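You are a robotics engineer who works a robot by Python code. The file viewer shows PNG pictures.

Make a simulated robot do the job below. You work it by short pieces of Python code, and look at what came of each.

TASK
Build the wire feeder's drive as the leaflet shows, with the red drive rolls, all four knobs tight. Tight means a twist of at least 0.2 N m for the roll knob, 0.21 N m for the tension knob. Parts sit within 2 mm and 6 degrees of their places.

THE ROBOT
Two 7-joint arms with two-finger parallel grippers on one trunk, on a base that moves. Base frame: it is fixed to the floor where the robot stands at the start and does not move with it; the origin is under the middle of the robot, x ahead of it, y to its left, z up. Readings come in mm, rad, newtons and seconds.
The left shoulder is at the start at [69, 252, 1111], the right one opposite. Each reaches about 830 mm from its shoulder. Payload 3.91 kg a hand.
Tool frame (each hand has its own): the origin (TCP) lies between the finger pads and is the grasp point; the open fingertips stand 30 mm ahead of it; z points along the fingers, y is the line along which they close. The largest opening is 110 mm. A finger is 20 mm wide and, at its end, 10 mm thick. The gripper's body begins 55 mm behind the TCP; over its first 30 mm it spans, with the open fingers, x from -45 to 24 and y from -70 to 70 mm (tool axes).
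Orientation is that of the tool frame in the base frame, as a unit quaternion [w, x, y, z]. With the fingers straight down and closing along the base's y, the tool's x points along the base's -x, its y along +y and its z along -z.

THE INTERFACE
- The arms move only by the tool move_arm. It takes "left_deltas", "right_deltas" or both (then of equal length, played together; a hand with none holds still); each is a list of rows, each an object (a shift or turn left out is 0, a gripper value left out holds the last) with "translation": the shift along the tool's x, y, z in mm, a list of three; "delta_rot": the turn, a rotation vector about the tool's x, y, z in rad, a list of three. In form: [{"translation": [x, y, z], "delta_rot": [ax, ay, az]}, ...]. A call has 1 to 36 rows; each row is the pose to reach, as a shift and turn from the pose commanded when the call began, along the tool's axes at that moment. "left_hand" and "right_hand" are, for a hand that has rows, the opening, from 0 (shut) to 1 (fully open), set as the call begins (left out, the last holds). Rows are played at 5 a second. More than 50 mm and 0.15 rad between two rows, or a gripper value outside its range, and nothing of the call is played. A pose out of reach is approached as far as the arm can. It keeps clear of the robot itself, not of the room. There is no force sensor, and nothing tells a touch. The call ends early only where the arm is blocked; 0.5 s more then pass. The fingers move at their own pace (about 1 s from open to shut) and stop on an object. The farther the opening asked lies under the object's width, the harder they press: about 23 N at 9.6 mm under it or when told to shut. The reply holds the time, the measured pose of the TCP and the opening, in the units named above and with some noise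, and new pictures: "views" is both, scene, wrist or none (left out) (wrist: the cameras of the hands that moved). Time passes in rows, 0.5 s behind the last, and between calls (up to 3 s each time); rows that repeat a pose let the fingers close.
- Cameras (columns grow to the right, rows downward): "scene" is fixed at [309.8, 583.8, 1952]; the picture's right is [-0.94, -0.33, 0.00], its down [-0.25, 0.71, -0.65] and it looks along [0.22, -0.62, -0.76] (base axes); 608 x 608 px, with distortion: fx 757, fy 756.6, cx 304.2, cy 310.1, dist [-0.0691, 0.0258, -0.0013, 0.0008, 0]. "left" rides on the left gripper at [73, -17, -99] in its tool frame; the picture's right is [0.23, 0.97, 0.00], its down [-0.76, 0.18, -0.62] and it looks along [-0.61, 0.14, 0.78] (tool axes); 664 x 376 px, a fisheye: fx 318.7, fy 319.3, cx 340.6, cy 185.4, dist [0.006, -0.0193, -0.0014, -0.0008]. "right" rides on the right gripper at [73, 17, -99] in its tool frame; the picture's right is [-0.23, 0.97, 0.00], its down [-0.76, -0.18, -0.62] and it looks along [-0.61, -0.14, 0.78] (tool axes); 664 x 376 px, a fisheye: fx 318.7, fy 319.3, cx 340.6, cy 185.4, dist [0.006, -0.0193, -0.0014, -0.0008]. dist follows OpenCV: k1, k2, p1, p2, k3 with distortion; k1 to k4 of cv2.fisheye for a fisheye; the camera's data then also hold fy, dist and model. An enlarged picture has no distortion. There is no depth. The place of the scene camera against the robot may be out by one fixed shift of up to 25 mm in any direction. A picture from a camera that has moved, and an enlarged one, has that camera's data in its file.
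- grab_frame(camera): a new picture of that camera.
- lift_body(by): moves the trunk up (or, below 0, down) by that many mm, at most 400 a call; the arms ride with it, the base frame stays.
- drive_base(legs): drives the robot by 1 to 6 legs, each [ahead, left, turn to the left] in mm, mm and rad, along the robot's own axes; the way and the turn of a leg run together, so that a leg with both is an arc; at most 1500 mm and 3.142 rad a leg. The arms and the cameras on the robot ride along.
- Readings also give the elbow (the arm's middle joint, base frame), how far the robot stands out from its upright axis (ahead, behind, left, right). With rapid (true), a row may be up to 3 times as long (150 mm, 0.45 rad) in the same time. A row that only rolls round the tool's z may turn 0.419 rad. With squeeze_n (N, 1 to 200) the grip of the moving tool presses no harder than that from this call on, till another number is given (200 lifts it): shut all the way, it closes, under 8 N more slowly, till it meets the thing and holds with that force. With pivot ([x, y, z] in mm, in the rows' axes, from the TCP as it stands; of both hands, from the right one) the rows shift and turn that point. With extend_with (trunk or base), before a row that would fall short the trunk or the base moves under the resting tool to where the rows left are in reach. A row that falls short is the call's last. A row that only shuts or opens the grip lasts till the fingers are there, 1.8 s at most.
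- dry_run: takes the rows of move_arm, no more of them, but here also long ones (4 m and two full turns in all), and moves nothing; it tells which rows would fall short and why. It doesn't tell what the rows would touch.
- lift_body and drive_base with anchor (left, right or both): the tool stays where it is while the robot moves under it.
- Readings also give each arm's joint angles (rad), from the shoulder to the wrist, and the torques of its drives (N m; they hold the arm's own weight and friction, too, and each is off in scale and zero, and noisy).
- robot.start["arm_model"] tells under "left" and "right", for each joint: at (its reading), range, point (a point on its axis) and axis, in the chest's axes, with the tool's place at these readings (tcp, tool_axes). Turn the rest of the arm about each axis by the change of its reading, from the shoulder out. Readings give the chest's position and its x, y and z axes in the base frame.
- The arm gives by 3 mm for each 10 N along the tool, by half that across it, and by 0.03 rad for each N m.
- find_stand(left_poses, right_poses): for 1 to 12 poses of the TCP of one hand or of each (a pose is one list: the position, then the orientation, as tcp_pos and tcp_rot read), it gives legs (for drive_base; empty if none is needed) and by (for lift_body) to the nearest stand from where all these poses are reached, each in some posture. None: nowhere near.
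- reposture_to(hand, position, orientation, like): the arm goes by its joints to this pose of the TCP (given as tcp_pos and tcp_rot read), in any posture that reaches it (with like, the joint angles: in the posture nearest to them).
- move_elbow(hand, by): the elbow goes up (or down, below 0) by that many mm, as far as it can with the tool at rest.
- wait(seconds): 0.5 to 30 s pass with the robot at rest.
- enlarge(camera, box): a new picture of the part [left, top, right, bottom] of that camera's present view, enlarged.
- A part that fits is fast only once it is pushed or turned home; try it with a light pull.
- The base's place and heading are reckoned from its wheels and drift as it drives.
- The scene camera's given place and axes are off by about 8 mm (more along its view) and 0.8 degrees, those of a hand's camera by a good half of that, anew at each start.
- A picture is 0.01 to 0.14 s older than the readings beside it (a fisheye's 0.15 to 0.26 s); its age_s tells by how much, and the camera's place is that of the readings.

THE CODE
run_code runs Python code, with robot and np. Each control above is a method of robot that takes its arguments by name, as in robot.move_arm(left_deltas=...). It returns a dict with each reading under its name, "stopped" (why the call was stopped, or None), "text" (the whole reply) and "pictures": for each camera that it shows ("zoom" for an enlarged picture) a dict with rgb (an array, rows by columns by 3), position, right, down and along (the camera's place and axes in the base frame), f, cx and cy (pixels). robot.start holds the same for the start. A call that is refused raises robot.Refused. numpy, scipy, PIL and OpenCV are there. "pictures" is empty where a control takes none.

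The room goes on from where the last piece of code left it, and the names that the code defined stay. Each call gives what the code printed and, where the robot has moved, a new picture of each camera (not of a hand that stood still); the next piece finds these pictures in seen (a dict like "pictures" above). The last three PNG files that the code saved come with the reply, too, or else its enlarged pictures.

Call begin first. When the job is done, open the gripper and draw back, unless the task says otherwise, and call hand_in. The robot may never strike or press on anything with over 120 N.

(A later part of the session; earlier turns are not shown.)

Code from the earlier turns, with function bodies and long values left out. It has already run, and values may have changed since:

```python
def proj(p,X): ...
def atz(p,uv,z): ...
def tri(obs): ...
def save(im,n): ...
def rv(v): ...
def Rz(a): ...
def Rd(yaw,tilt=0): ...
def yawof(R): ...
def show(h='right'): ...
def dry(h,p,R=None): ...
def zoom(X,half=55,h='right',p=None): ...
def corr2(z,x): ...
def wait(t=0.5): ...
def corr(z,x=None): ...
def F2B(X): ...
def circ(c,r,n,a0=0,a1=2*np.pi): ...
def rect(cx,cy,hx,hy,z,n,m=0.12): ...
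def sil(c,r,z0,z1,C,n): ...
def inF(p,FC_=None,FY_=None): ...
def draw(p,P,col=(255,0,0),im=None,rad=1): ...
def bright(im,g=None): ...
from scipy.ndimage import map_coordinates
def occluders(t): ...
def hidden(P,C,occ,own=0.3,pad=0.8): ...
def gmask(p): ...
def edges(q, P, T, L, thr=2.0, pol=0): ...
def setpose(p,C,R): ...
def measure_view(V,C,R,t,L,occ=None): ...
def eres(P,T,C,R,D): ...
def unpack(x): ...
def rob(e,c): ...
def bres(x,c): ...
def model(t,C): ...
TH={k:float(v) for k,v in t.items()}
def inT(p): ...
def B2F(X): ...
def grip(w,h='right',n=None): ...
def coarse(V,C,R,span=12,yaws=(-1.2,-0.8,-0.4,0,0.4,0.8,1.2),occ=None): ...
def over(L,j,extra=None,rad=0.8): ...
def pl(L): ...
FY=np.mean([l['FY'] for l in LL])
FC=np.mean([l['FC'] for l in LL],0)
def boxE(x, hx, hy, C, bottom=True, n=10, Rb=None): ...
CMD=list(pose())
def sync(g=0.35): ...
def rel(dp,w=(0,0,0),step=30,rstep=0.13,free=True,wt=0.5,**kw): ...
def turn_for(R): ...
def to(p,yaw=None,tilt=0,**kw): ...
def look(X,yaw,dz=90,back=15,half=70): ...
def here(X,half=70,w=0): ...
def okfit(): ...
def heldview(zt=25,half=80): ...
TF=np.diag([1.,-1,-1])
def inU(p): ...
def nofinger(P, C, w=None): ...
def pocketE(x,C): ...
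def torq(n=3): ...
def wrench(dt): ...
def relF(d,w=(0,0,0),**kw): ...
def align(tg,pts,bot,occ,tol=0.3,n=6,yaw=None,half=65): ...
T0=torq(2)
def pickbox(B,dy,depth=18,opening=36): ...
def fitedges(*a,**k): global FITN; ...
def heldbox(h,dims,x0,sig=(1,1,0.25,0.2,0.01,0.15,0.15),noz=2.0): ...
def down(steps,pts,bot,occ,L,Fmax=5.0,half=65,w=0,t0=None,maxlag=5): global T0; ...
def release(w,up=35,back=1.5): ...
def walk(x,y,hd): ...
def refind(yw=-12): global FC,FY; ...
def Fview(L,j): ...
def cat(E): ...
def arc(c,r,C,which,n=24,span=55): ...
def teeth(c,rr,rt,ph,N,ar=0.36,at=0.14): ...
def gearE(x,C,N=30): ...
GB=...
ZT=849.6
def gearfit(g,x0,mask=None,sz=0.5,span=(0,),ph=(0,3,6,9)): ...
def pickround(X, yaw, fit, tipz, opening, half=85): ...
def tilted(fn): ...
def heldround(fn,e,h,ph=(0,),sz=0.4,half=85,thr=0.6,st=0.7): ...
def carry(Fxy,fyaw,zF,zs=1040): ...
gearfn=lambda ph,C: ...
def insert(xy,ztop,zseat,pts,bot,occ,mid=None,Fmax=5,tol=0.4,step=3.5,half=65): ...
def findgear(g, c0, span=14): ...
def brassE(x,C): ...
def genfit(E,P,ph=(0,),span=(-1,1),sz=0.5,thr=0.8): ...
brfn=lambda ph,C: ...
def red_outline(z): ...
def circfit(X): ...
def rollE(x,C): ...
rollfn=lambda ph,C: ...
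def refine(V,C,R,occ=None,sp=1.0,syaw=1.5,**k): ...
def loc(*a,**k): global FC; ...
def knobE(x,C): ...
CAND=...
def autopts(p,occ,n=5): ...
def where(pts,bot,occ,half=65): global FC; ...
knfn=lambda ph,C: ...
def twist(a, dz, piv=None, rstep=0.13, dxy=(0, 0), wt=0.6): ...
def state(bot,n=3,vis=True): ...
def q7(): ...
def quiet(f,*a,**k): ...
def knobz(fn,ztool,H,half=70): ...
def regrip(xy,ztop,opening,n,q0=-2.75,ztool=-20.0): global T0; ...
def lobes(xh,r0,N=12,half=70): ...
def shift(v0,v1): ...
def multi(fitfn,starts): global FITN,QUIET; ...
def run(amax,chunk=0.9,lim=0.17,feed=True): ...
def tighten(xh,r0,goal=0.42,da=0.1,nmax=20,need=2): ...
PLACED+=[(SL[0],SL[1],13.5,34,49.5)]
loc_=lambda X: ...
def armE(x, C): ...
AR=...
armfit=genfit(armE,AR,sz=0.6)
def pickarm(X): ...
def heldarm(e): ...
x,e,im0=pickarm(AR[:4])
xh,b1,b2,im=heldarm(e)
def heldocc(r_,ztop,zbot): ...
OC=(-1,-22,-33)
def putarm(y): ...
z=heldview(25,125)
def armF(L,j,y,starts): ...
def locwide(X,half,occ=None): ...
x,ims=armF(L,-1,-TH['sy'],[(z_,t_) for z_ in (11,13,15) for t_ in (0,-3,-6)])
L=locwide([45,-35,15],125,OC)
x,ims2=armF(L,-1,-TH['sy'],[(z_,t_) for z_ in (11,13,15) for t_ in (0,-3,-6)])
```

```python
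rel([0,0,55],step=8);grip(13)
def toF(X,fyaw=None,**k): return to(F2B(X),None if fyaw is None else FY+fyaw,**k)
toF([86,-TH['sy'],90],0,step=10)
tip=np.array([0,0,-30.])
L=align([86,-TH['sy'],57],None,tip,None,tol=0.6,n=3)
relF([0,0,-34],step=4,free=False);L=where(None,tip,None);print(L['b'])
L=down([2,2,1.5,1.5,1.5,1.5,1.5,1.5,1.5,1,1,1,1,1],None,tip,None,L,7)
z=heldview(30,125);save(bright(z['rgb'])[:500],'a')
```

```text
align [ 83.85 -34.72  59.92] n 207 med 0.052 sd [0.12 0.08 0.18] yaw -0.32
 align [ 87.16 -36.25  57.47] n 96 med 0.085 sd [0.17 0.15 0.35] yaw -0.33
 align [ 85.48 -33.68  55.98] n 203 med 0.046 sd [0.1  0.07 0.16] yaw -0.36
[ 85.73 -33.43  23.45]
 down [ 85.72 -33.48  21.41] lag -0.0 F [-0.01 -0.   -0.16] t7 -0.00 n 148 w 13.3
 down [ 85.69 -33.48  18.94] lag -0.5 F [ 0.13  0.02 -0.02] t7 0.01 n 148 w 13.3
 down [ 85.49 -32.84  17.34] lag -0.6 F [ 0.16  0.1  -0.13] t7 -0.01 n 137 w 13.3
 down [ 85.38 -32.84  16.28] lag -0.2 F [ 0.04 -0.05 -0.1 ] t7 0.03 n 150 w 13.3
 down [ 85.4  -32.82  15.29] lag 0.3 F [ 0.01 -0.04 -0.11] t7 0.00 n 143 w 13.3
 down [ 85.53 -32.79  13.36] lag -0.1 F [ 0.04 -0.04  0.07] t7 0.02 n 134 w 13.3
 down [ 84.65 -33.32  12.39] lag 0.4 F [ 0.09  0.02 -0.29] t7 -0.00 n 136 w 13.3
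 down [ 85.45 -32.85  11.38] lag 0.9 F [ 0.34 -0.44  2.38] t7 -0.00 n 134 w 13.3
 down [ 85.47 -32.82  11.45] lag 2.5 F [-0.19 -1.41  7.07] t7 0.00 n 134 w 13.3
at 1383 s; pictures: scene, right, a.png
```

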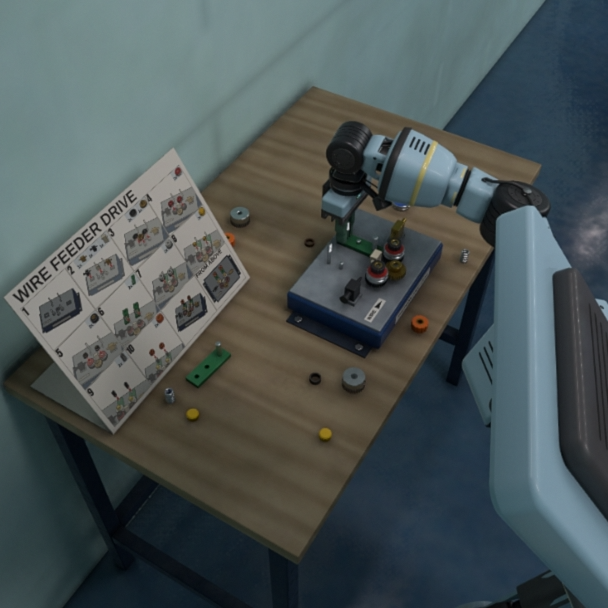

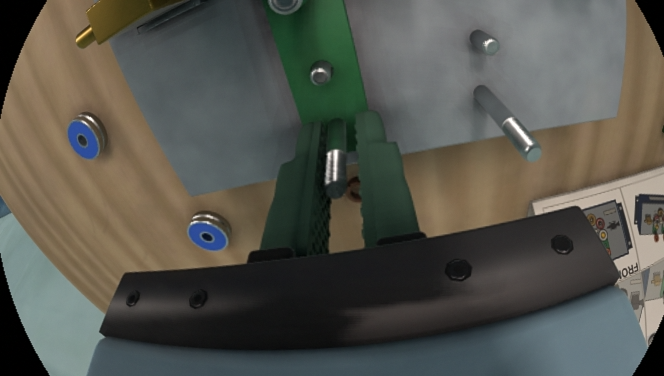

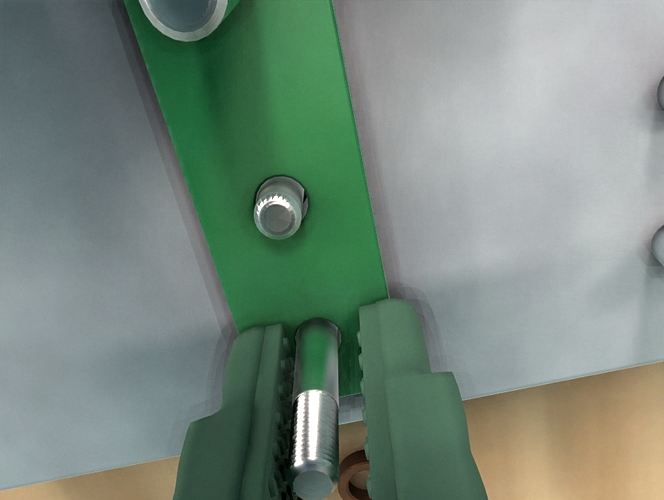

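```python
relF([0,-1,2.5],step=1,free=False);grip(24);rel([0,0,55],step=8);grip(70)
toF([35,-TH['sy'],95],0)
L=locwide([45,-35,15],110)
x,ims=armF(L,-1,-TH['sy'],[(z_,t_) for z_ in (10,11.5,13) for t_ in (0,-3)]);print(x)
PLACED+=[(k_,-TH['sy'],17,0,11) for k_ in (19,37,55,73,83)]+[(20.4,-TH['sy'],5,11,44)]
to([CMD[0][0],CMD[0][1],1040]);to([650,-200,1030],40)
g=look([712,-128,859],70,dz=105,back=10,half=110);show()
save(np.hstack([ims[0][:,120:560],bright(g['rgb'])]),'a')
```

```text
best inliers 92
[ 54.61 -34.74   9.1   -0.42  -0.08  -1.4 ]
right [ 708.7 -138.   963.1] yaw 70.0 z [-0.002, -0.001, -1.0] w 70.0 q [-0.85  1.94  1.28  1.36  1.67 -1.53 -0.56] el [ 450. -301. 1163.] chest [34.5, 98.6, 1143.4] t 1397.1
at 1397 s; pictures: scene, right, a.png
```

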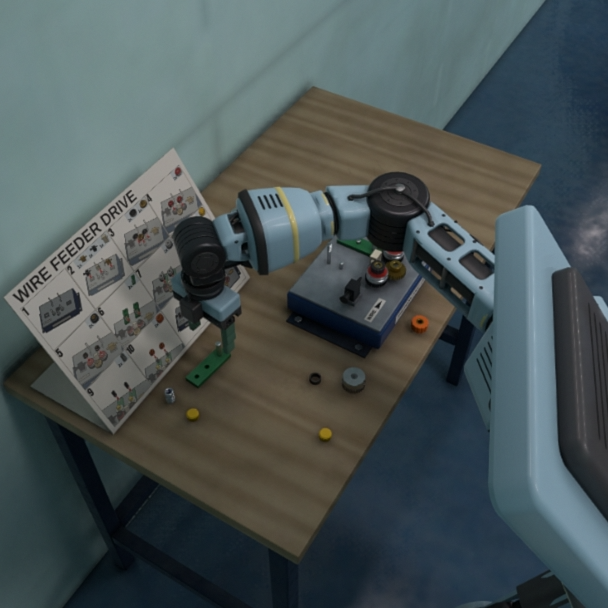

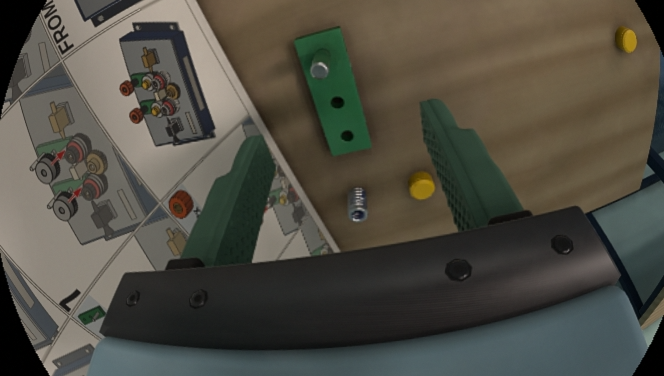

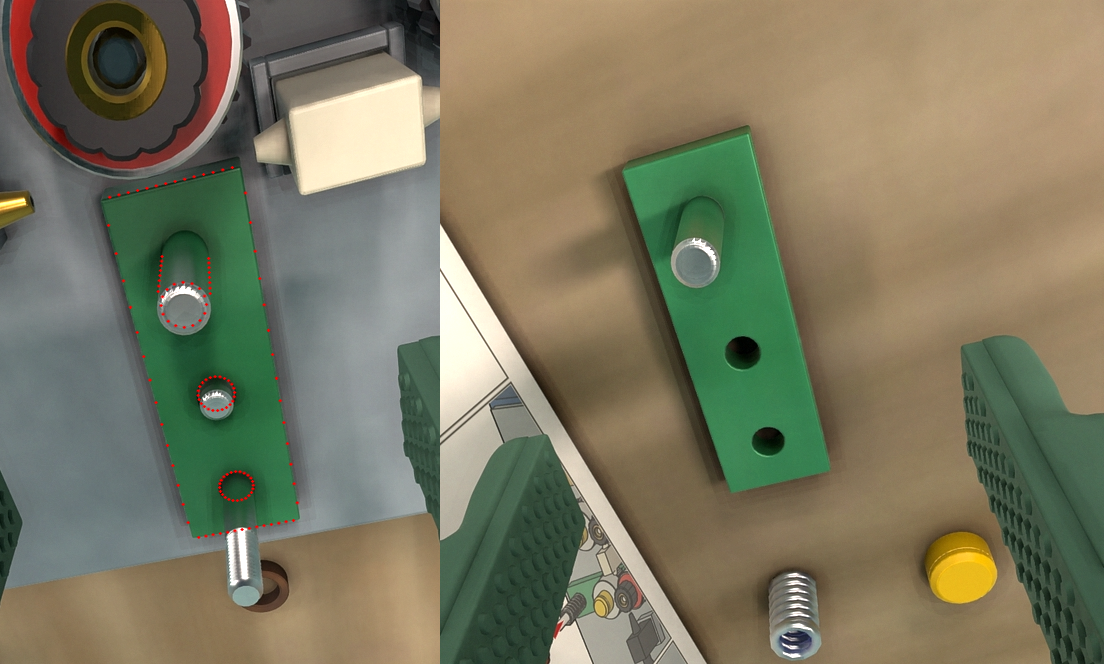

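```python
hh=atz(g,[(303,353),(328,441)],859.3);ya=np.degrees(np.arctan2(*(hh[1]-hh[0])[[1,0]]));print(hh,ya)
GX=14
def pickarm(X):
    u=lambda x:np.array([np.cos(np.radians(x[3])),np.sin(np.radians(x[3])),0])
    X=np.array(X,float);c=X[:3]+GX*u(X)
    to(c+[0,0,95],X[3]);grip(44)
    to(c+[0,0,55],X[3],step=10)
    g=here(X[:3],110);x,ims=armfit(g,X);print('hover',x)
    if FITN<60: print('NOT FOUND');return None,None,ims[0]
    c=x[:3]+GX*u(x);to([c[0],c[1],ZT+32.0],x[3],step=4)
    g=here(x[:3],120);x,ims=armfit(g,x)
    e=TF@g['tool'][1].T@(x[:3]-g['tool'][0]);print('at grasp',x,'in upright tool',e,'tcp z',g['tool'][0][2],'dyaw',x[3]-yawof(g['tool'][1]))
    return x,e,ims[0]
AR[4:]/=1.003
x,e,im0=pickarm(np.r_[hh[0],ya]);show()
assert abs(e[1])<2 and abs(e[0]-GX)<3
print(grip(0))
to(CMD[0]+[0,0,25],step=6);to(CMD[0]+[-50,0,70],step=15)
carry((TH['pvx']+GX,TH['sy']),0,TH['hst']+32.3+10,zs=1050)
xh,b1,b2,im=heldarm(e)
def heldocc(r_,ztop,zbot):
    c=B2F(CMD[0])
    if r_<0:
        u=Rz(np.radians(-FY))@(-CMD[1][:,0]);c=c-(GX+9)*u
        return [(c[0]+u[0]*k_,c[1]+u[1]*k_,17,c[2]+zbot,c[2]+ztop) for k_ in (-27,-10,7,24,38)]+[(c[0]-25*u[0],c[1]-25*u[1],5,c[2]+ztop,c[2]+ztop+34)]
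    return [(c[0],c[1],r_,c[2]+zbot,c[2]+ztop)]
L=where(None,b2,OC);pl(L);print(L['b'],len(L['V']))
save(np.hstack([im0[:,120:560],im[:,120:560]]),'a')
```

```text
[[ 720.61 -126.22  859.3 ]
 [ 728.98 -100.94  859.3 ]] 71.66355708681452
best inliers 101
hover [ 721.42 -126.71  859.61   71.83]
best inliers 106
at grasp [ 720.98 -125.78  859.19   72.08] in upright tool [ 13.15  -0.91 -22.95] tcp z 882.2085322608921 dyaw 0.20405971851961624
right [ 725.7 -114.3  882.3] yaw 71.9 z [0.005, 0.004, -1.0] w 43.9 q [-1.    2.04  1.21  1.25  1.7  -1.32 -0.61] el [ 467. -271. 1142.] chest [34.5, 98.6, 1143.4] t 1404.2
29.1
right [ 570.3 -399.2 1000.5] yaw -12.1 z [0.0, 0.002, -1.0] w 29.1 q [-0.65  1.25  1.47  1.58  1.44 -1.89  0.41] el [ 276. -428. 1099.] chest [34.6, 98.5, 1143.4] t 1417.7
best inliers 80
held [ 13.41  -0.2  -23.26 179.75  -0.38  -0.12] [ 13.43  -0.27 -33.16] [-13.23  -0.15 -33.22]
loc tcpF [68.36 35.16 97.72] n 106 / 148 med 0.088 sd [0.15 0.14 0.16] FC [ 495.73 -419.31  903.39] FY -12.01
[81.51 35.37 64.47] 6
at 1418 s; pictures: scene, right, a.png
```

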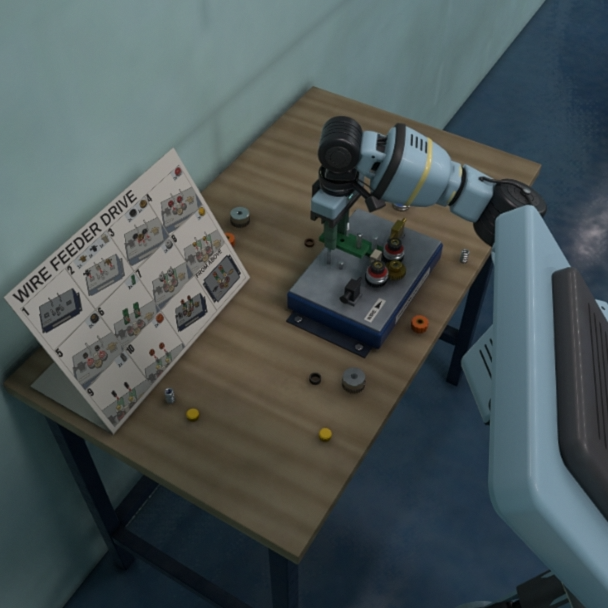

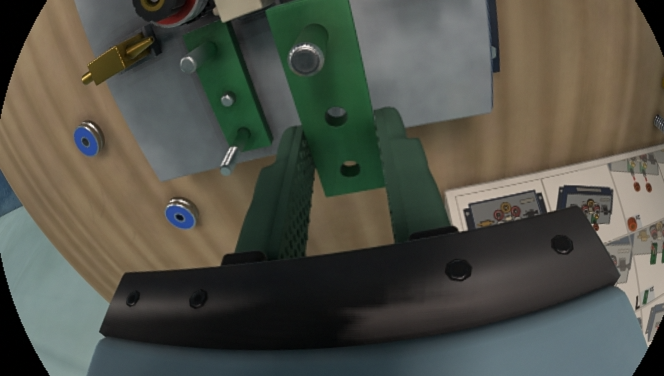

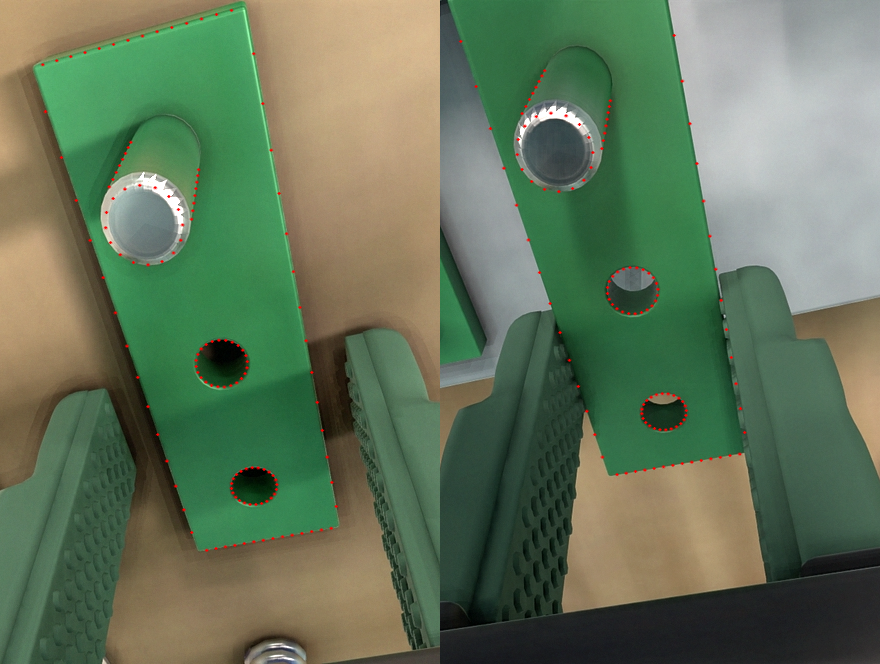

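```python
L=putarm(TH['sy'])
xh2,_,_,im=heldarm(xh)
save(im[:,120:560],'a')
```

```text
align [81.52 35.37 64.48] n 108 med 0.095 sd [0.15 0.14 0.16] yaw -0.12
 align [81.9  35.24 56.09] n 91 med 0.097 sd [0.16 0.13 0.15] yaw -0.12
 align [81.16 34.69 55.42] n 99 med 0.084 sd [0.15 0.13 0.15] yaw 0.38
 down [80.82 33.74 53.51] lag 0.1 F [-0.11  0.04 -0.29] t7 -0.01 n 98 w 29.1
 down [81.46 34.61 52.27] lag 0.4 F [-0.17 -0.02 -0.3 ] t7 0.00 n 88 w 29.1
 down [81.58 34.52 50.91] lag 0.5 F [-0.11 -0.03 -0.35] t7 -0.00 n 87 w 29.1
 down [81.58 34.63 49.03] lag 0.6 F [-0.29  0.19 -0.34] t7 0.01 n 84 w 29.1
 down [81.29 34.43 44.12] lag -0.3 F [ 0.    0.08 -0.34] t7 -0.01 n 84 w 29.1
 down [81.53 34.44 39.96] lag 0.5 F [-0.19  0.05 -0.44] t7 0.02 n 80 w 29.1
 down [81.6  34.56 34.61] lag 0.2 F [-0.34  0.17 -0.69] t7 0.04 n 72 w 29.1
 down [82.63 33.16 28.26] lag -1.2 F [-0.21  0.04 -0.5 ] t7 0.00 n 71 w 29.1
 down [82.14 33.55 23.89] lag -0.5 F [-0.45 -0.01 -0.54] t7 0.01 n 61 w 29.1
 down [81.24 34.62 20.21] lag 0.8 F [-0.23  0.14 -1.03] t7 0.00 n 60 w 29.1
 pivot hole at [54.59 34.56 20.33]
 down [81.04 34.81 18.35] lag 0.9 F [-0.25  0.18 -0.79] t7 0.00 n 66 w 29.1
 down [81.25 34.6  16.68] lag 0.8 F [-0.32  0.06 -0.61] t7 0.00 n 53 w 29.1
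 down [81.16 34.67 15.42] lag 1.0 F [-0.33  0.04 -0.51] t7 0.01 n 64 w 29.1
 down [81.15 34.72 13.25] lag 0.8 F [-0.33  0.1  -0.66] t7 0.00 n 71 w 29.1
 down [81.15 34.72 10.66] lag 1.2 F [-0.34  0.23 -0.97] t7 0.00 n 73 w 29.1
 down [81.18 34.66  7.03] lag 0.6 F [-0.2   0.01 -0.91] t7 0.01 n 75 w 29.1
 down [81.2  34.64  4.74] lag 1.3 F [-0.22  0.16 -0.96] t7 0.00 n 52 w 29.1
 down [81.85 34.63  1.67] lag 0.2 F [-0.26  0.28 -0.67] t7 0.00 n 70 w 29.1
 down [81.05 34.54  0.09] lag 0.2 F [ 0.13  0.42 -1.09] t7 0.01 n 71 w 29.1
 down [81.09 34.54 -0.16] lag 0.9 F [ 0.73 -0.17  2.  ] t7 -0.06 n 70 w 29.1
 down [80.97 34.55 -0.18] lag 1.9 F [ 0.22 -0.73  4.88] t7 -0.03 n 71 w 29.1
 down [81.   34.54 -0.18] lag 2.9 F [-1.21  1.09  6.8 ] t7 -0.02 n 74 w 29.1
best inliers 67
held [ 13.42  -0.1  -23.35 179.81  -0.43  -0.22] [ 13.46  -0.18 -33.25] [-13.19  -0.09 -33.36]
at 1476 s; pictures: scene, right, a.png
```

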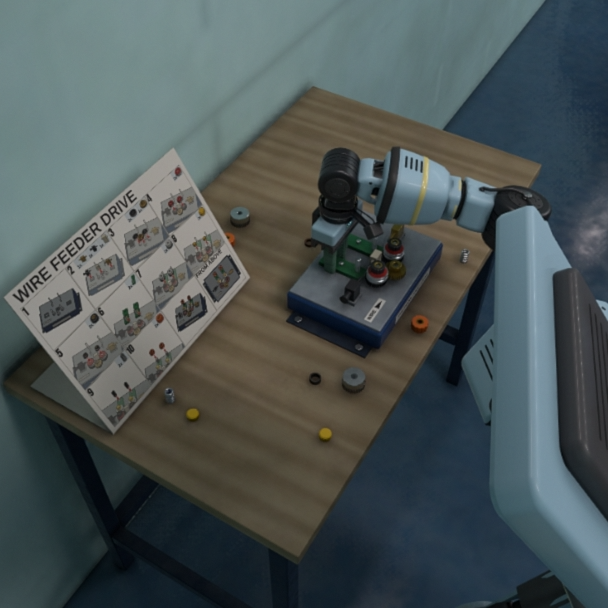

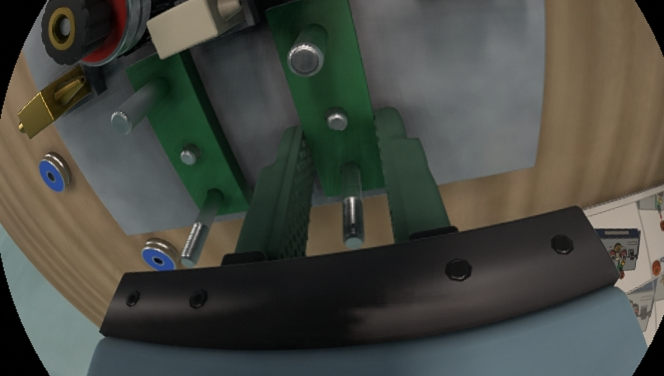

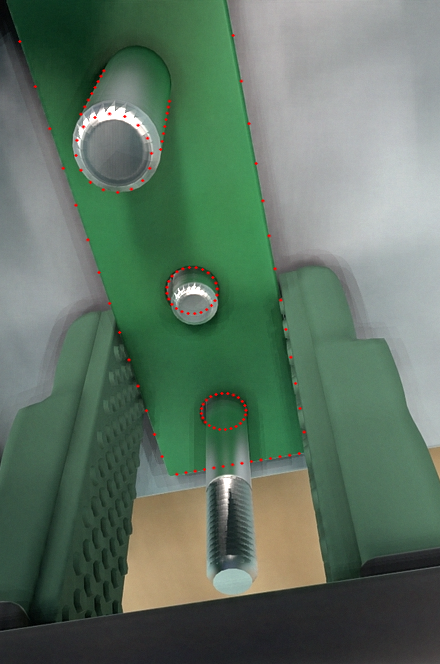

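```python
release(41,up=55,back=2.2)
PLACED+=[(k_,TH['sy'],17,0,11) for k_ in (19,37,55,73,83)]+[(20.4,TH['sy'],5,11,44)]
to(CMD[0]+[0,0,25]);grip(110)
VV=[]
for X,yw in (([15,0,115],0),([30,-15,115],90),([30,15,115],-90)):
    toF(X,yw);L=where(None,np.zeros(3),None);pl(L)
    for y in (1,-1): L['V'].append(zoom(F2B([40,y*35,20]),95,p=corr(L['V'][0])))
    VV.append(L)
PIN={};ims=[]
for j,y in ((-2,TH['sy']),(-1,-TH['sy'])):
    vs=[Fview(L,j) for L in VV]
    def fn(x,C): return tilted(lambda ph,C:armE(np.r_[0,0,0,ph,AR[4:11],x[6],x[7]],C))(x,C)
    x,im=multi(lambda s_:fitedges(vs,fn,[TH['pvx'],y,s_[0],0,0,0,s_[1],3.6],[.5,.5,1.5,1,1,1,1.5,.5],vsig=0.1,Ls=((1.0,0.3),(0.6,0.2),(0.35,0.1)),thr=0.6),[(a,b_) for a in (10,11.5) for b_ in (32.5,33.5)])
    R=rv([np.radians(x[4]),np.radians(x[5]),0])@Rz(np.radians(x[3]));PIN[np.sign(y)]=x[:3]+R@[AR[10],0,x[6]];print(x,'pin tip',PIN[np.sign(y)]);ims+=[im[0][60:600,150:560],im[1][60:600,100:600]]
save(np.hstack(ims),'a')
```

```text
open 41.1
loc tcpF [ 13.96   0.06 114.47] n 151 / 166 med 0.038 sd [0.18 0.13 0.19] FC [ 496.53 -418.83  905.23] FY -12.02
loc tcpF [ 29.98 -14.08 115.13] n 137 / 200 med 0.08 sd [0.16 0.16 0.25] FC [ 494.78 -418.96  904.94] FY -12.07
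loc tcpF [ 30.7   15.44 116.28] n 170 / 210 med 0.076 sd [0.12 0.14 0.16] FC [ 494.74 -419.69  902.67] FY -11.92
best inliers 258
[54.54 34.26 10.17  0.25 -0.11 -0.12 33.57  3.93] pin tip [20.51 34.18 43.67]
best inliers 255
[ 54.68 -34.69   9.99  -0.37   0.37  -0.28  32.93   3.95] pin tip [ 20.56 -34.67  42.75]
at 1495 s; pictures: scene, right, a.png
```

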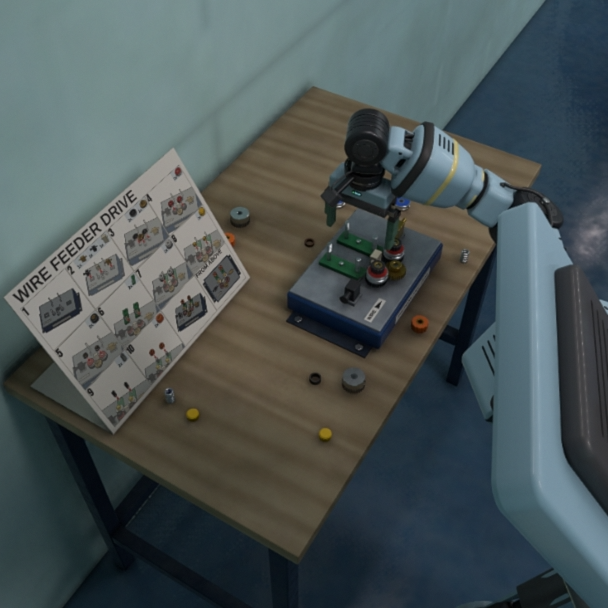

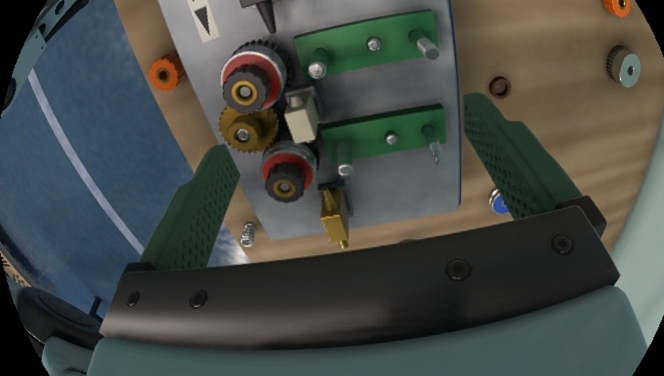

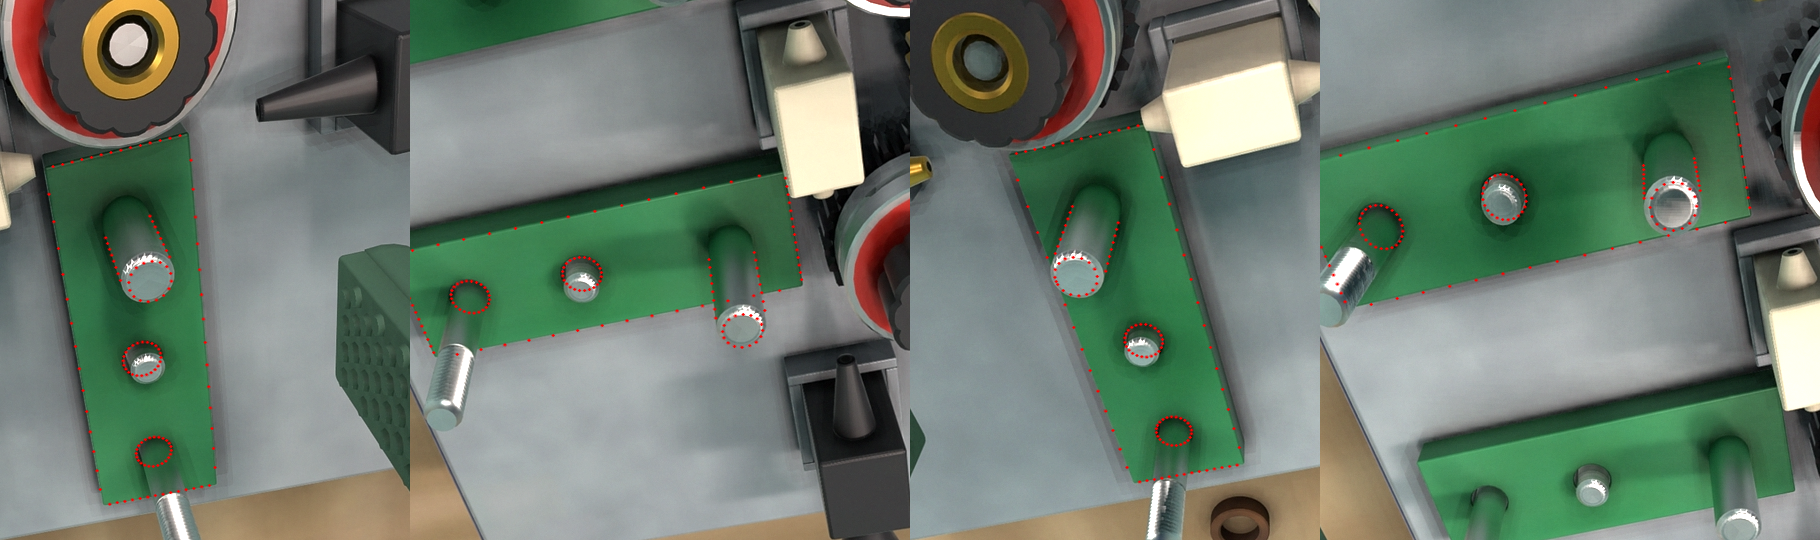

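```python
model1=model
def model(t,C):
    P,T=model1(t,C);E=[(P,T)]
    for y in (t['sy'],-t['sy']): E.append(circ((t['sx'],y,49.55),7.26,24))
    return cat(E)
CAND=[(-20,35,48),(-20,-35,48)]+[c for c in CAND if c not in ((-20,35,42),(-20,-35,42))]
toF([-45,0,112],0);L=where(None,np.zeros(3),None);pl(L)
for y in (1,-1): L['V'].append(zoom(F2B([-20,y*35,25]),65,p=corr(L['V'][0])))
PH={};ims=[]
for j,y in ((-2,TH['sy']),(-1,-TH['sy'])):
    fn=lambda x,C:teeth(np.array(x[:3]),GB[5],GB[6],x[3],30,0.38,0.14)
    mk=lambda P,C:~hidden(P,C,[(TH['sx'],y,19.7,20.8,34.3),(TH['bx'],0,21,10,25)],pad=0)
    x,im=multi(lambda s_:fitedges([Fview(L,j)],fn,[TH['sx'],y,20.6,s_],[.3,.3,.3,2],vsig=0.001,Ls=((0.6,0.2),(0.35,0.1)),thr=0.5,mask=mk),(0,2,4,6,8,10));print(x);PH[np.sign(y)]=x[3]%12;ims.append(im[0][50:510,80:580])
to([470,-260,1030],0);grip(70)
G=[look([465,-185,873],20,dz=85,back=15,half=65),look([465,-185,873],-70,dz=85,back=15,half=65)];show()
save(np.hstack(ims),'b')
save(np.hstack([bright(g['rgb'])[30:560,60:600] for g in G]),'a')
```

```text
loc tcpF [-43.74   1.71 111.47] n 218 / 320 med 0.073 sd [0.13 0.13 0.21] FC [ 493.65 -419.07  903.78] FY -12.02
best inliers 29
[-20.49  34.97  20.53   0.59]
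best inliers 21
[-20.33 -34.75  20.59   1.84]
right [ 458.4 -172.2  957.2] yaw -70.0 z [0.002, 0.003, -1.0] w 70.2 q [-0.64  1.28  1.24  2.39  1.56 -1.74  2.29] el [ 287. -425. 1096.] chest [33.9, 98.2, 1144.5] t 1507.5
at 1507 s; pictures: scene, right, b.png, a.png
```

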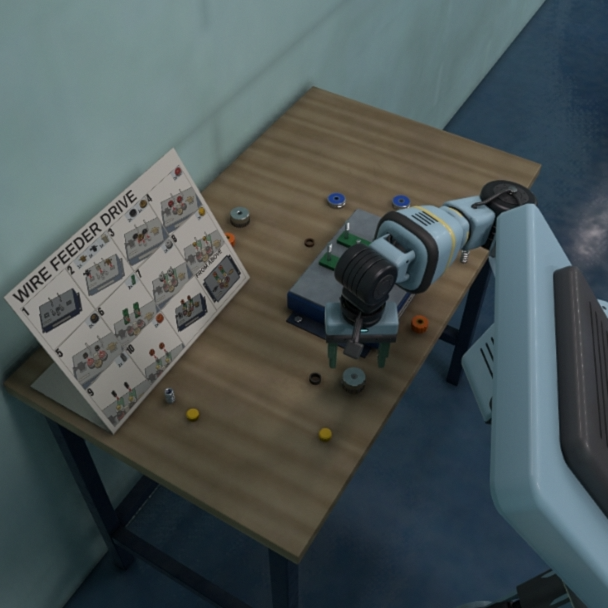

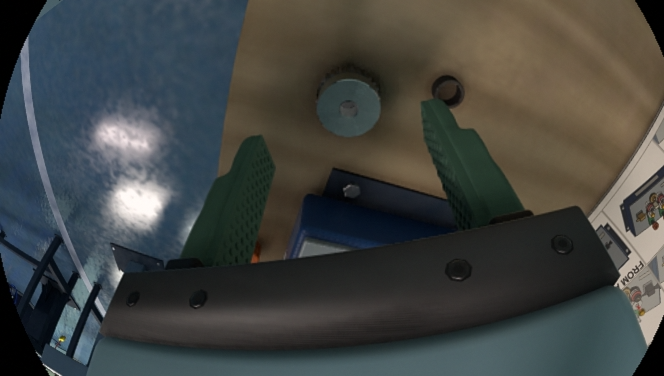

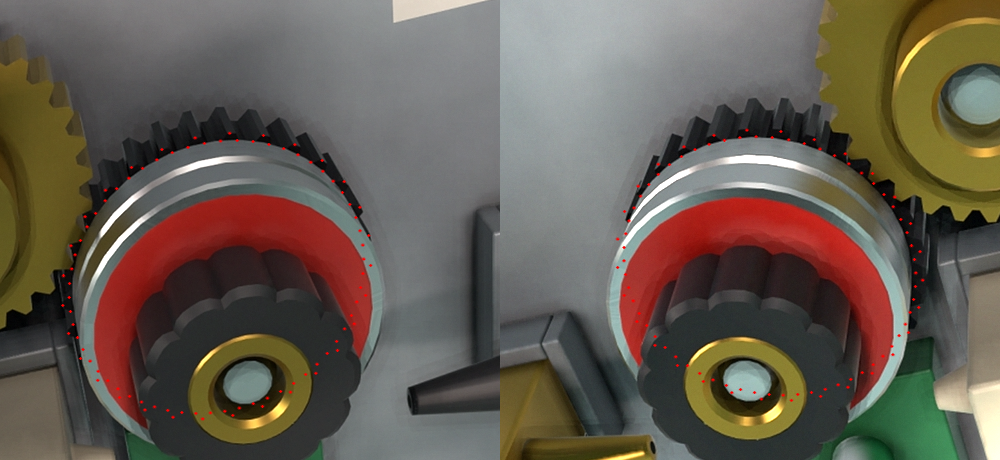

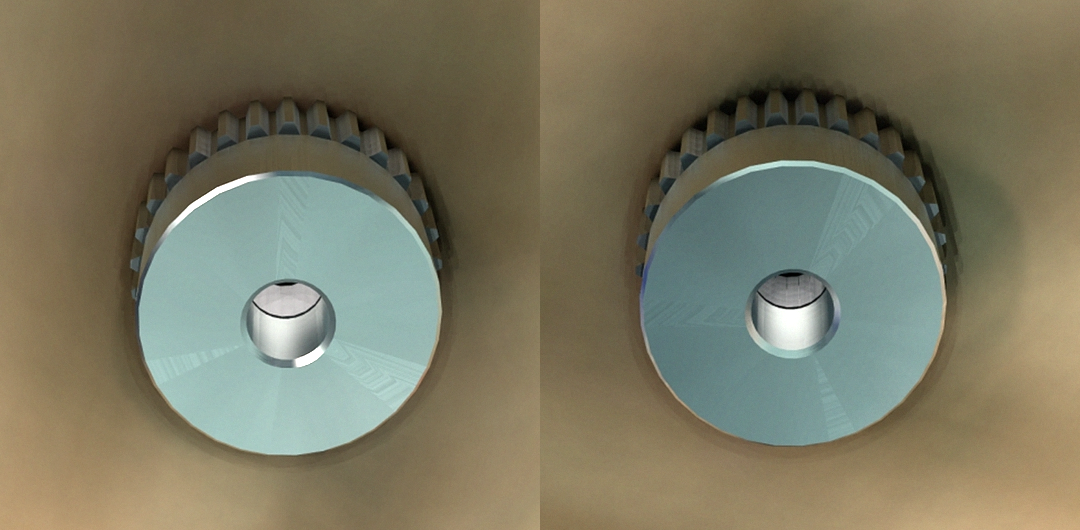

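```python
def phase(g,c,r_,ch,span=36):
    a0=np.degrees(np.arctan2(g['position'][1]-c[1],g['position'][0]-c[0]));a=np.radians(a0+np.arange(-span,span,0.25))
    uv=proj(g,np.array(c)+r_*np.c_[np.cos(a),np.sin(a),0*a]);v=map_coordinates(ch(g['rgb'].astype(float)),[uv[:,1],uv[:,0]],order=1);v=v-v.mean()
    f_=(v*np.exp(-30j*a)).sum();return (-np.degrees(np.angle(f_))/30)%12,abs(f_)/np.abs(v).sum()
for j,y in ((-2,TH['sy']),(-1,-TH['sy'])):
    o=phase(Fview(L,j),[TH['sx'],y,10.7],20.3,lambda im:-im.sum(2));print(y,o);PH[np.sign(y)]=o[0]
c0,er=tri([(G[0],(348,353)),(G[1],(313,344))]);print(c0,er)
def presE(x,C):
    c=np.array(x[:3])
    return cat([arc(c,x[4],C,'all',48),arc(c,x[5],C,'all',36),arc(c-[0,0,0.8],x[5]-0.8,C,'far',14,70)])
PR,ims=fitedges(G,presE,np.r_[c0,0,19.1,6.1],[1,1,1,1,.7,.5],Ls=((0.8,0.3),(0.5,0.2),(0.35,0.1)))
prph=lambda g,c:phase(g,[c[0],c[1],ZT+10],20.1,lambda im:im[...,2]-im[...,0])
print([prph(g,PR) for g in G])
save(np.hstack([i[100:560,140:560] for i in ims]),'a')
```

```text
34.75782307012602 (np.float64(11.419531004637843), np.float64(0.6430742882887298))
-34.75782307012602 (np.float64(3.0570476279752894), np.float64(0.6371211903647259))
[ 463.29 -182.6   875.37] [0.24, 0.24]
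fit [ 463.29 -182.62  875.48   -0.     18.89    6.04] sd [0.32 0.3  0.65 1.   0.07 0.03] in 169/192 med 0.022 shift [-0.27  0.15 -0.08  0.27 -0.14  0.07]
[(np.float64(1.2279818448161317), np.float64(0.398422048200368)), (np.float64(7.565919421712457), np.float64(0.6267039827414572))]
at 1507 s; pictures: a.png
```

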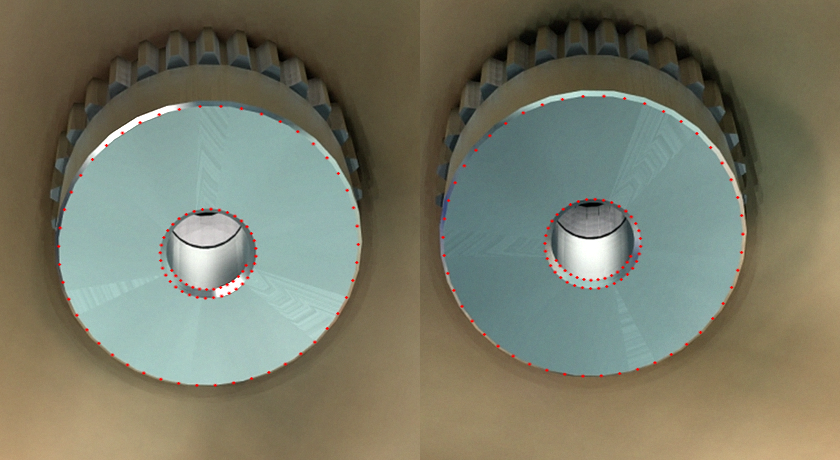

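```python
def ang(g,uv,c,z): d=atz(g,uv,z)-np.array(c[:3]);return np.degrees(np.arctan2(d[...,1],d[...,0]))%12,np.hypot(d[...,0],d[...,1])
print(ang(G[0],[(348,158),(378,161),(316,162)],PR,ZT+11),ang(G[1],[(297,149),(329,149),(358,155)],PR,ZT+11))
for zz in (10,11,12): print(zz,[phase(g,[PR[0],PR[1],ZT+zz],20.1,lambda im:im[...,2]-im[...,0]) for g in G])
php=float(np.mean(ang(G[1],[(297,149),(329,149),(358,155)],PR,ZT+11)[0]))
FYAW=4.0
# wanted phase in F: 6-PH ; phase in F = php - pickyaw + FYAW
want=(6-PH[1])%12;py_=(php+FYAW-want)%12;py_=py_+12*round((5-py_)/12);print('pick yaw',py_)
x,e,im0=pickround(PR[:4],py_,genfit(presE,PR),ZT+13.5,54);show()
assert np.hypot(e[0],e[1])<2.5
print(grip(0))
prfn=lambda ph,C:presE(np.r_[0,0,0,ph,PR[4:]],C)
HP=x[2]-ZT
carry(PIN[1][:2],FYAW,49.6+HP-e[2]+6,zs=1050)
xh,bot,im=heldround(prfn,e,HP,st=0.3)
OC=(21,e[2],e[2]-HP)
L=where(None,bot,OC);pl(L);print(L['b'],HP)
save(np.hstack([im0[60:560,50:610],im[60:560,50:610]]),'a')
```

```text
(array([7.7 , 8.34, 7.79]), array([19.29, 19.25, 19.26])) (array([7.25, 7.56, 8.64]), array([19.79, 19.75, 19.7 ]))
10 [(np.float64(1.2279818448161317), np.float64(0.398422048200368)), (np.float64(7.565919421712457), np.float64(0.6267039827414572))]
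11 [(np.float64(7.826009844734843), np.float64(0.5949649224050974)), (np.float64(7.608925059802761), np.float64(0.6845682008776294))]
12 [(np.float64(7.555734151034157), np.float64(0.7108706047395478)), (np.float64(7.616075884472157), np.float64(0.6948094390355378))]
pick yaw 5.235889176912046
best inliers 91
hover [ 464.01 -183.63  874.49   -0.  ]
best inliers 95
at grasp [ 464.28 -183.48  873.92   -0.  ] in upright tool [  0.25  -0.54 -19.5 ] tcp z 893.4249874594582
right [ 463.6 -183.4  893.5] yaw 5.2 z [0.0, 0.0, -1.0] w 54.3 q [-0.67  1.24  1.02  2.35  1.38 -1.57  0.92] el [ 274. -430. 1091.] chest [33.4, 98.7, 1148.1] t 1515.7
38.7
right [ 522.4 -391.3 1004.3] yaw -8.1 z [0.004, 0.002, -1.0] w 38.7 q [-0.76  1.12  1.57  1.79  1.48 -1.9   0.41] el [ 231. -440. 1100.] chest [32.7, 97.7, 1145.5] t 1525.4
best inliers 90
held [  0.23  -0.17 -19.75   0.    -0.13  -0.06] bottom [  0.25  -0.22 -44.07]
loc tcpF [20.58 34.1  99.5 ] n 116 / 137 med 0.056 sd [0.21 0.11 0.18] FC [ 495.14 -419.99  904.79] FY -11.99
[20.51 34.4  55.43] 24.324011904990243
at 1525 s; pictures: scene, right, a.png
```

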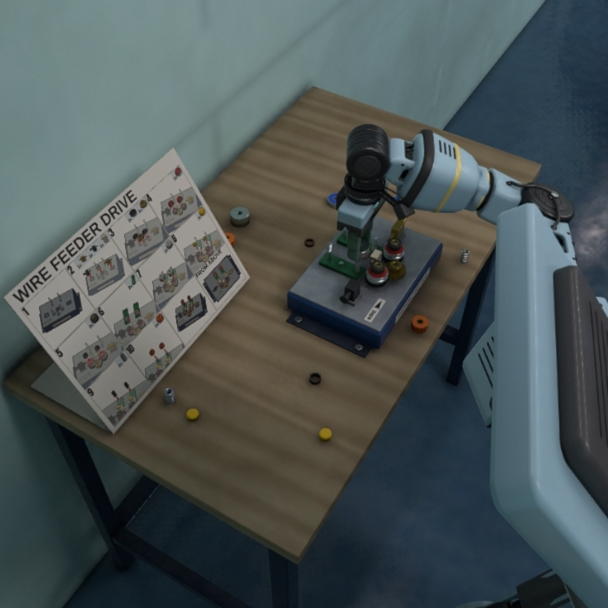

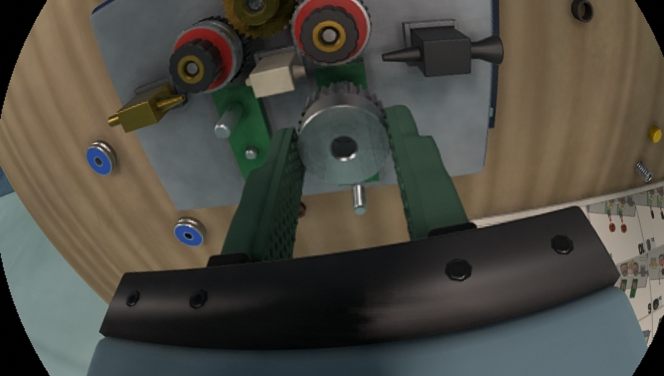

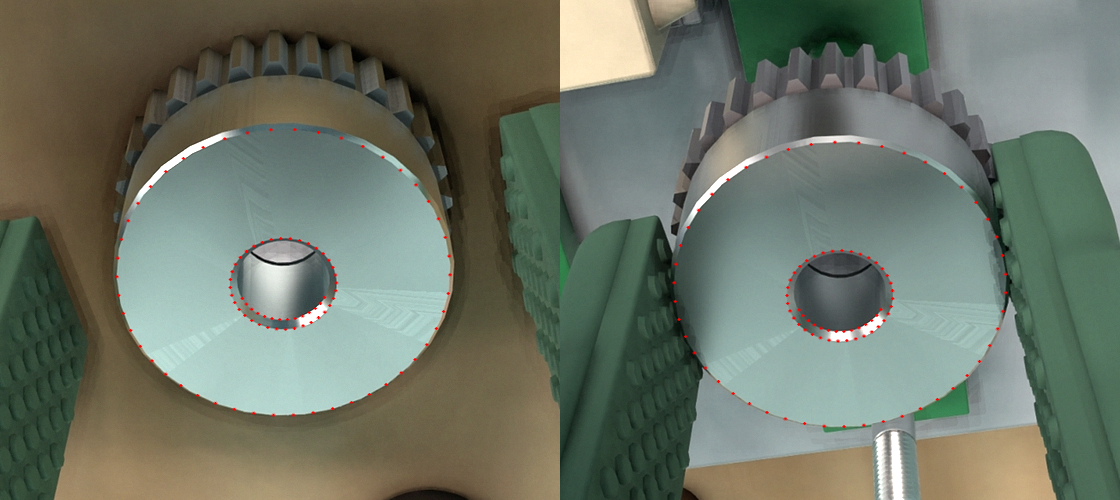

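```python
L=insert(PIN[1][:2],43.3,10.3,None,bot,OC,step=2.6)
z=heldview(25,110);save(bright(z['rgb'])[:560],'a')
```

```text
align [20.51 34.4  55.43] n 116 med 0.057 sd [0.2  0.11 0.18] yaw 3.82
 align [20.85 34.92 45.56] n 123 med 0.06 sd [0.12 0.09 0.11] yaw 3.80
 align [20.84 34.95 45.57] n 125 med 0.059 sd [0.11 0.09 0.11] yaw 3.81
 align [20.82 34.94 45.56] n 124 med 0.061 sd [0.11 0.09 0.11] yaw 3.80
 down [20.54 34.59 43.51] lag -0.1 F [-0.1  -0.05 -0.02] t7 0.01 n 128 w 38.7
 down [20.77 34.5  42.32] lag 0.3 F [-0.03 -0.07 -0.33] t7 0.01 n 122 w 38.7
 down [20.59 34.81 40.84] lag 0.3 F [-0.17 -0.14  0.23] t7 0.00 n 125 w 38.7
 down [20.8  34.82 38.08] lag -0.1 F [-0.38  0.09  0.16] t7 0.01 n 122 w 38.7
 down [20.84 34.81 35.54] lag -0.2 F [-0.54  0.09 -0.24] t7 0.00 n 114 w 38.7
 down [20.79 34.77 33.71] lag 0.3 F [-0.65  0.06  0.08] t7 -0.00 n 107 w 38.7
 down [20.52 34.7  30.99] lag 0.0 F [-0.54  0.14 -0.45] t7 0.03 n 100 w 38.7
 down [20.61 34.   27.97] lag -0.6 F [-0.6   0.05 -0.47] t7 0.01 n 94 w 38.7
 down [20.56 35.03 26.11] lag -0.1 F [-0.86  0.3  -0.03] t7 0.01 n 98 w 38.7
 down [20.65 34.96 23.6 ] lag -0.2 F [-3.77  0.1   0.69] t7 -0.01 n 121 w 38.7
 down [20.63 34.08 21.03] lag -0.4 F [-2.11  0.41 -0.27] t7 0.01 n 117 w 38.7
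 down [20.66 34.22 18.8 ] lag -0.2 F [-0.86 -0.04 -0.57] t7 0.00 n 116 w 38.7
 down [20.58 34.17 16.32] lag -0.3 F [-0.51  0.19 -0.44] t7 0.00 n 108 w 38.7
 down [20.59 34.19 14.31] lag 0.1 F [-0.4   0.05 -0.51] t7 0.02 n 115 w 38.7
 down [20.56 34.35 11.83] lag 0.0 F [-1.08 -0.12  0.17] t7 0.00 n 106 w 38.7
 down [20.7  34.33 10.39] lag 0.1 F [-3.3  -0.44  1.  ] t7 -0.01 n 104 w 38.7
 down [20.46 34.76 10.78] lag 2.0 F [-0.22 -0.72  4.33] t7 0.01 n 114 w 38.7
 down [20.57 34.41 10.24] lag 2.4 F [-0.35 -0.97  6.7 ] t7 0.00 n 100 w 38.7
at 1575 s; pictures: scene, right, a.png
```

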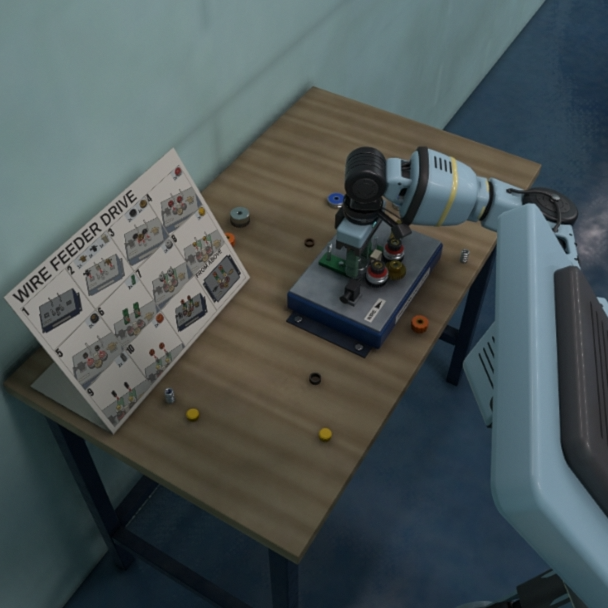

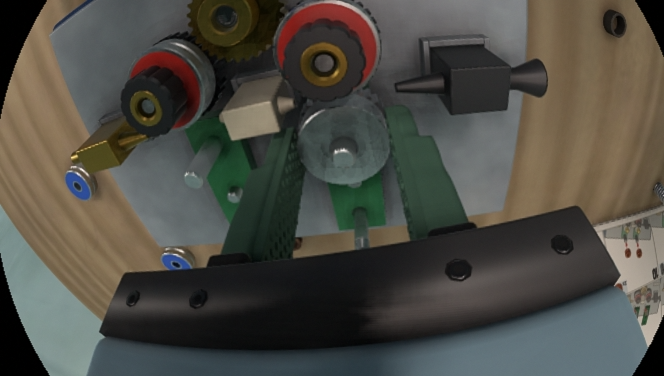

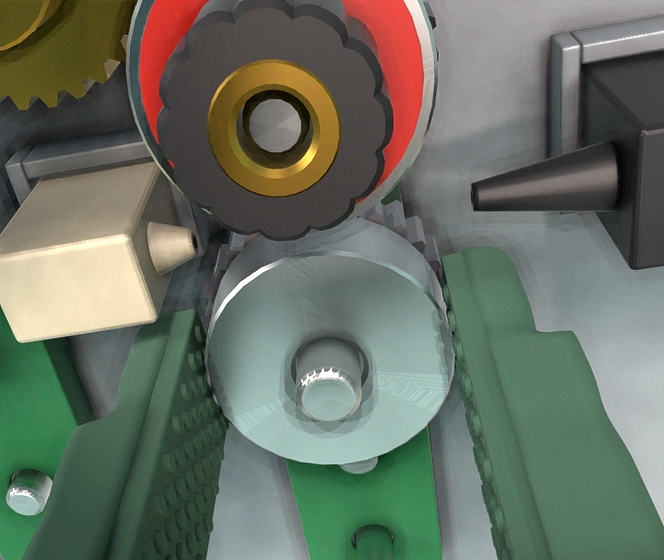

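```python
release(47,up=40,back=2.2);PLACED+=[(20.5,34.3,20.5,10,34.7)]
to([CMD[0][0],CMD[0][1],1075]);to([470,-440,1075],-12);grip(110)
PT4=[(-20,35,48),(-20,-35,48),(-50,85,0),(75,-35,35),(75,35,35)]
walk(86,-178,15)
to([FC[0]+10,FC[1]-10,1060],-12);show()
def refind(yw=-12,dx=-25):
    global FC,FY
    to([FC[0]+dx,FC[1]+5,1040],yw)
    L=loc(PT4,big=True,w=0);pl(L);LL=[L]
    for d in ([5,10,-10],[10,-15,0],[5,5,-10]):
        rel(d);L=loc(PT4,w=0);LL.append(L)
    LL=[l for l in LL if l['n']>0.55*l['N']]
    FY=np.mean([l['FY'] for l in LL]);FC=np.mean([l['FC'] for l in LL],0);print('FC',FC,FY,[(l['n'],l['N']) for l in LL])
refind(dx=0);show()
to([700,-520,1030],0)
print(dry('right',[810,-505,893],Rd(0))['text'],dry('right',[810,-505,950],Rd(0))['text'])
g=look([805,-505,874],0,dz=85,back=25,half=80);show()
save(bright(g['rgb']),'a')
```

```text
open 46.4
base [87.1, -181.8, 0.265]
right [ 504.6 -428.7 1060.6] yaw -12.0 z [0.0, 0.0, -1.0] w 110.1 q [-0.96  1.76  1.86  2.31  1.88 -1.86  1.45] el [ 383. -696. 1153.] chest [131.3, -171.1, 1144.5] t 1593.3
loc tcpF [ -0.11   1.7  136.38] n 140 / 201 med 0.071 sd [0.1  0.1  0.18] FC [ 494.86 -415.17  904.74] FY -11.76
FC [ 494.9  -415.54  904.4 ] -11.752672538760658 [(140, 201), (145, 195), (136, 193), (141, 188)]
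right [ 516.  -413.6 1020.2] yaw -12.0 z [0.0, 0.0, -1.0] w 110.1 q [-1.01  1.79  1.76  2.32  1.77 -1.76  1.46] el [ 393. -688. 1149.] chest [131.3, -170.5, 1143.5] t 1597.8
every row is in reach every row is in reach
right [ 779.6 -505.1  956.8] yaw -0.1 z [0.0, 0.0, -1.0] w 110.1 q [-1.06  2.17  1.55  1.12  1.59 -1.58  0.42] el [ 490. -604. 1142.] chest [131.2, -170.5, 1143.5] t 1602.0
at 1602 s; pictures: scene, right, left, a.png
```

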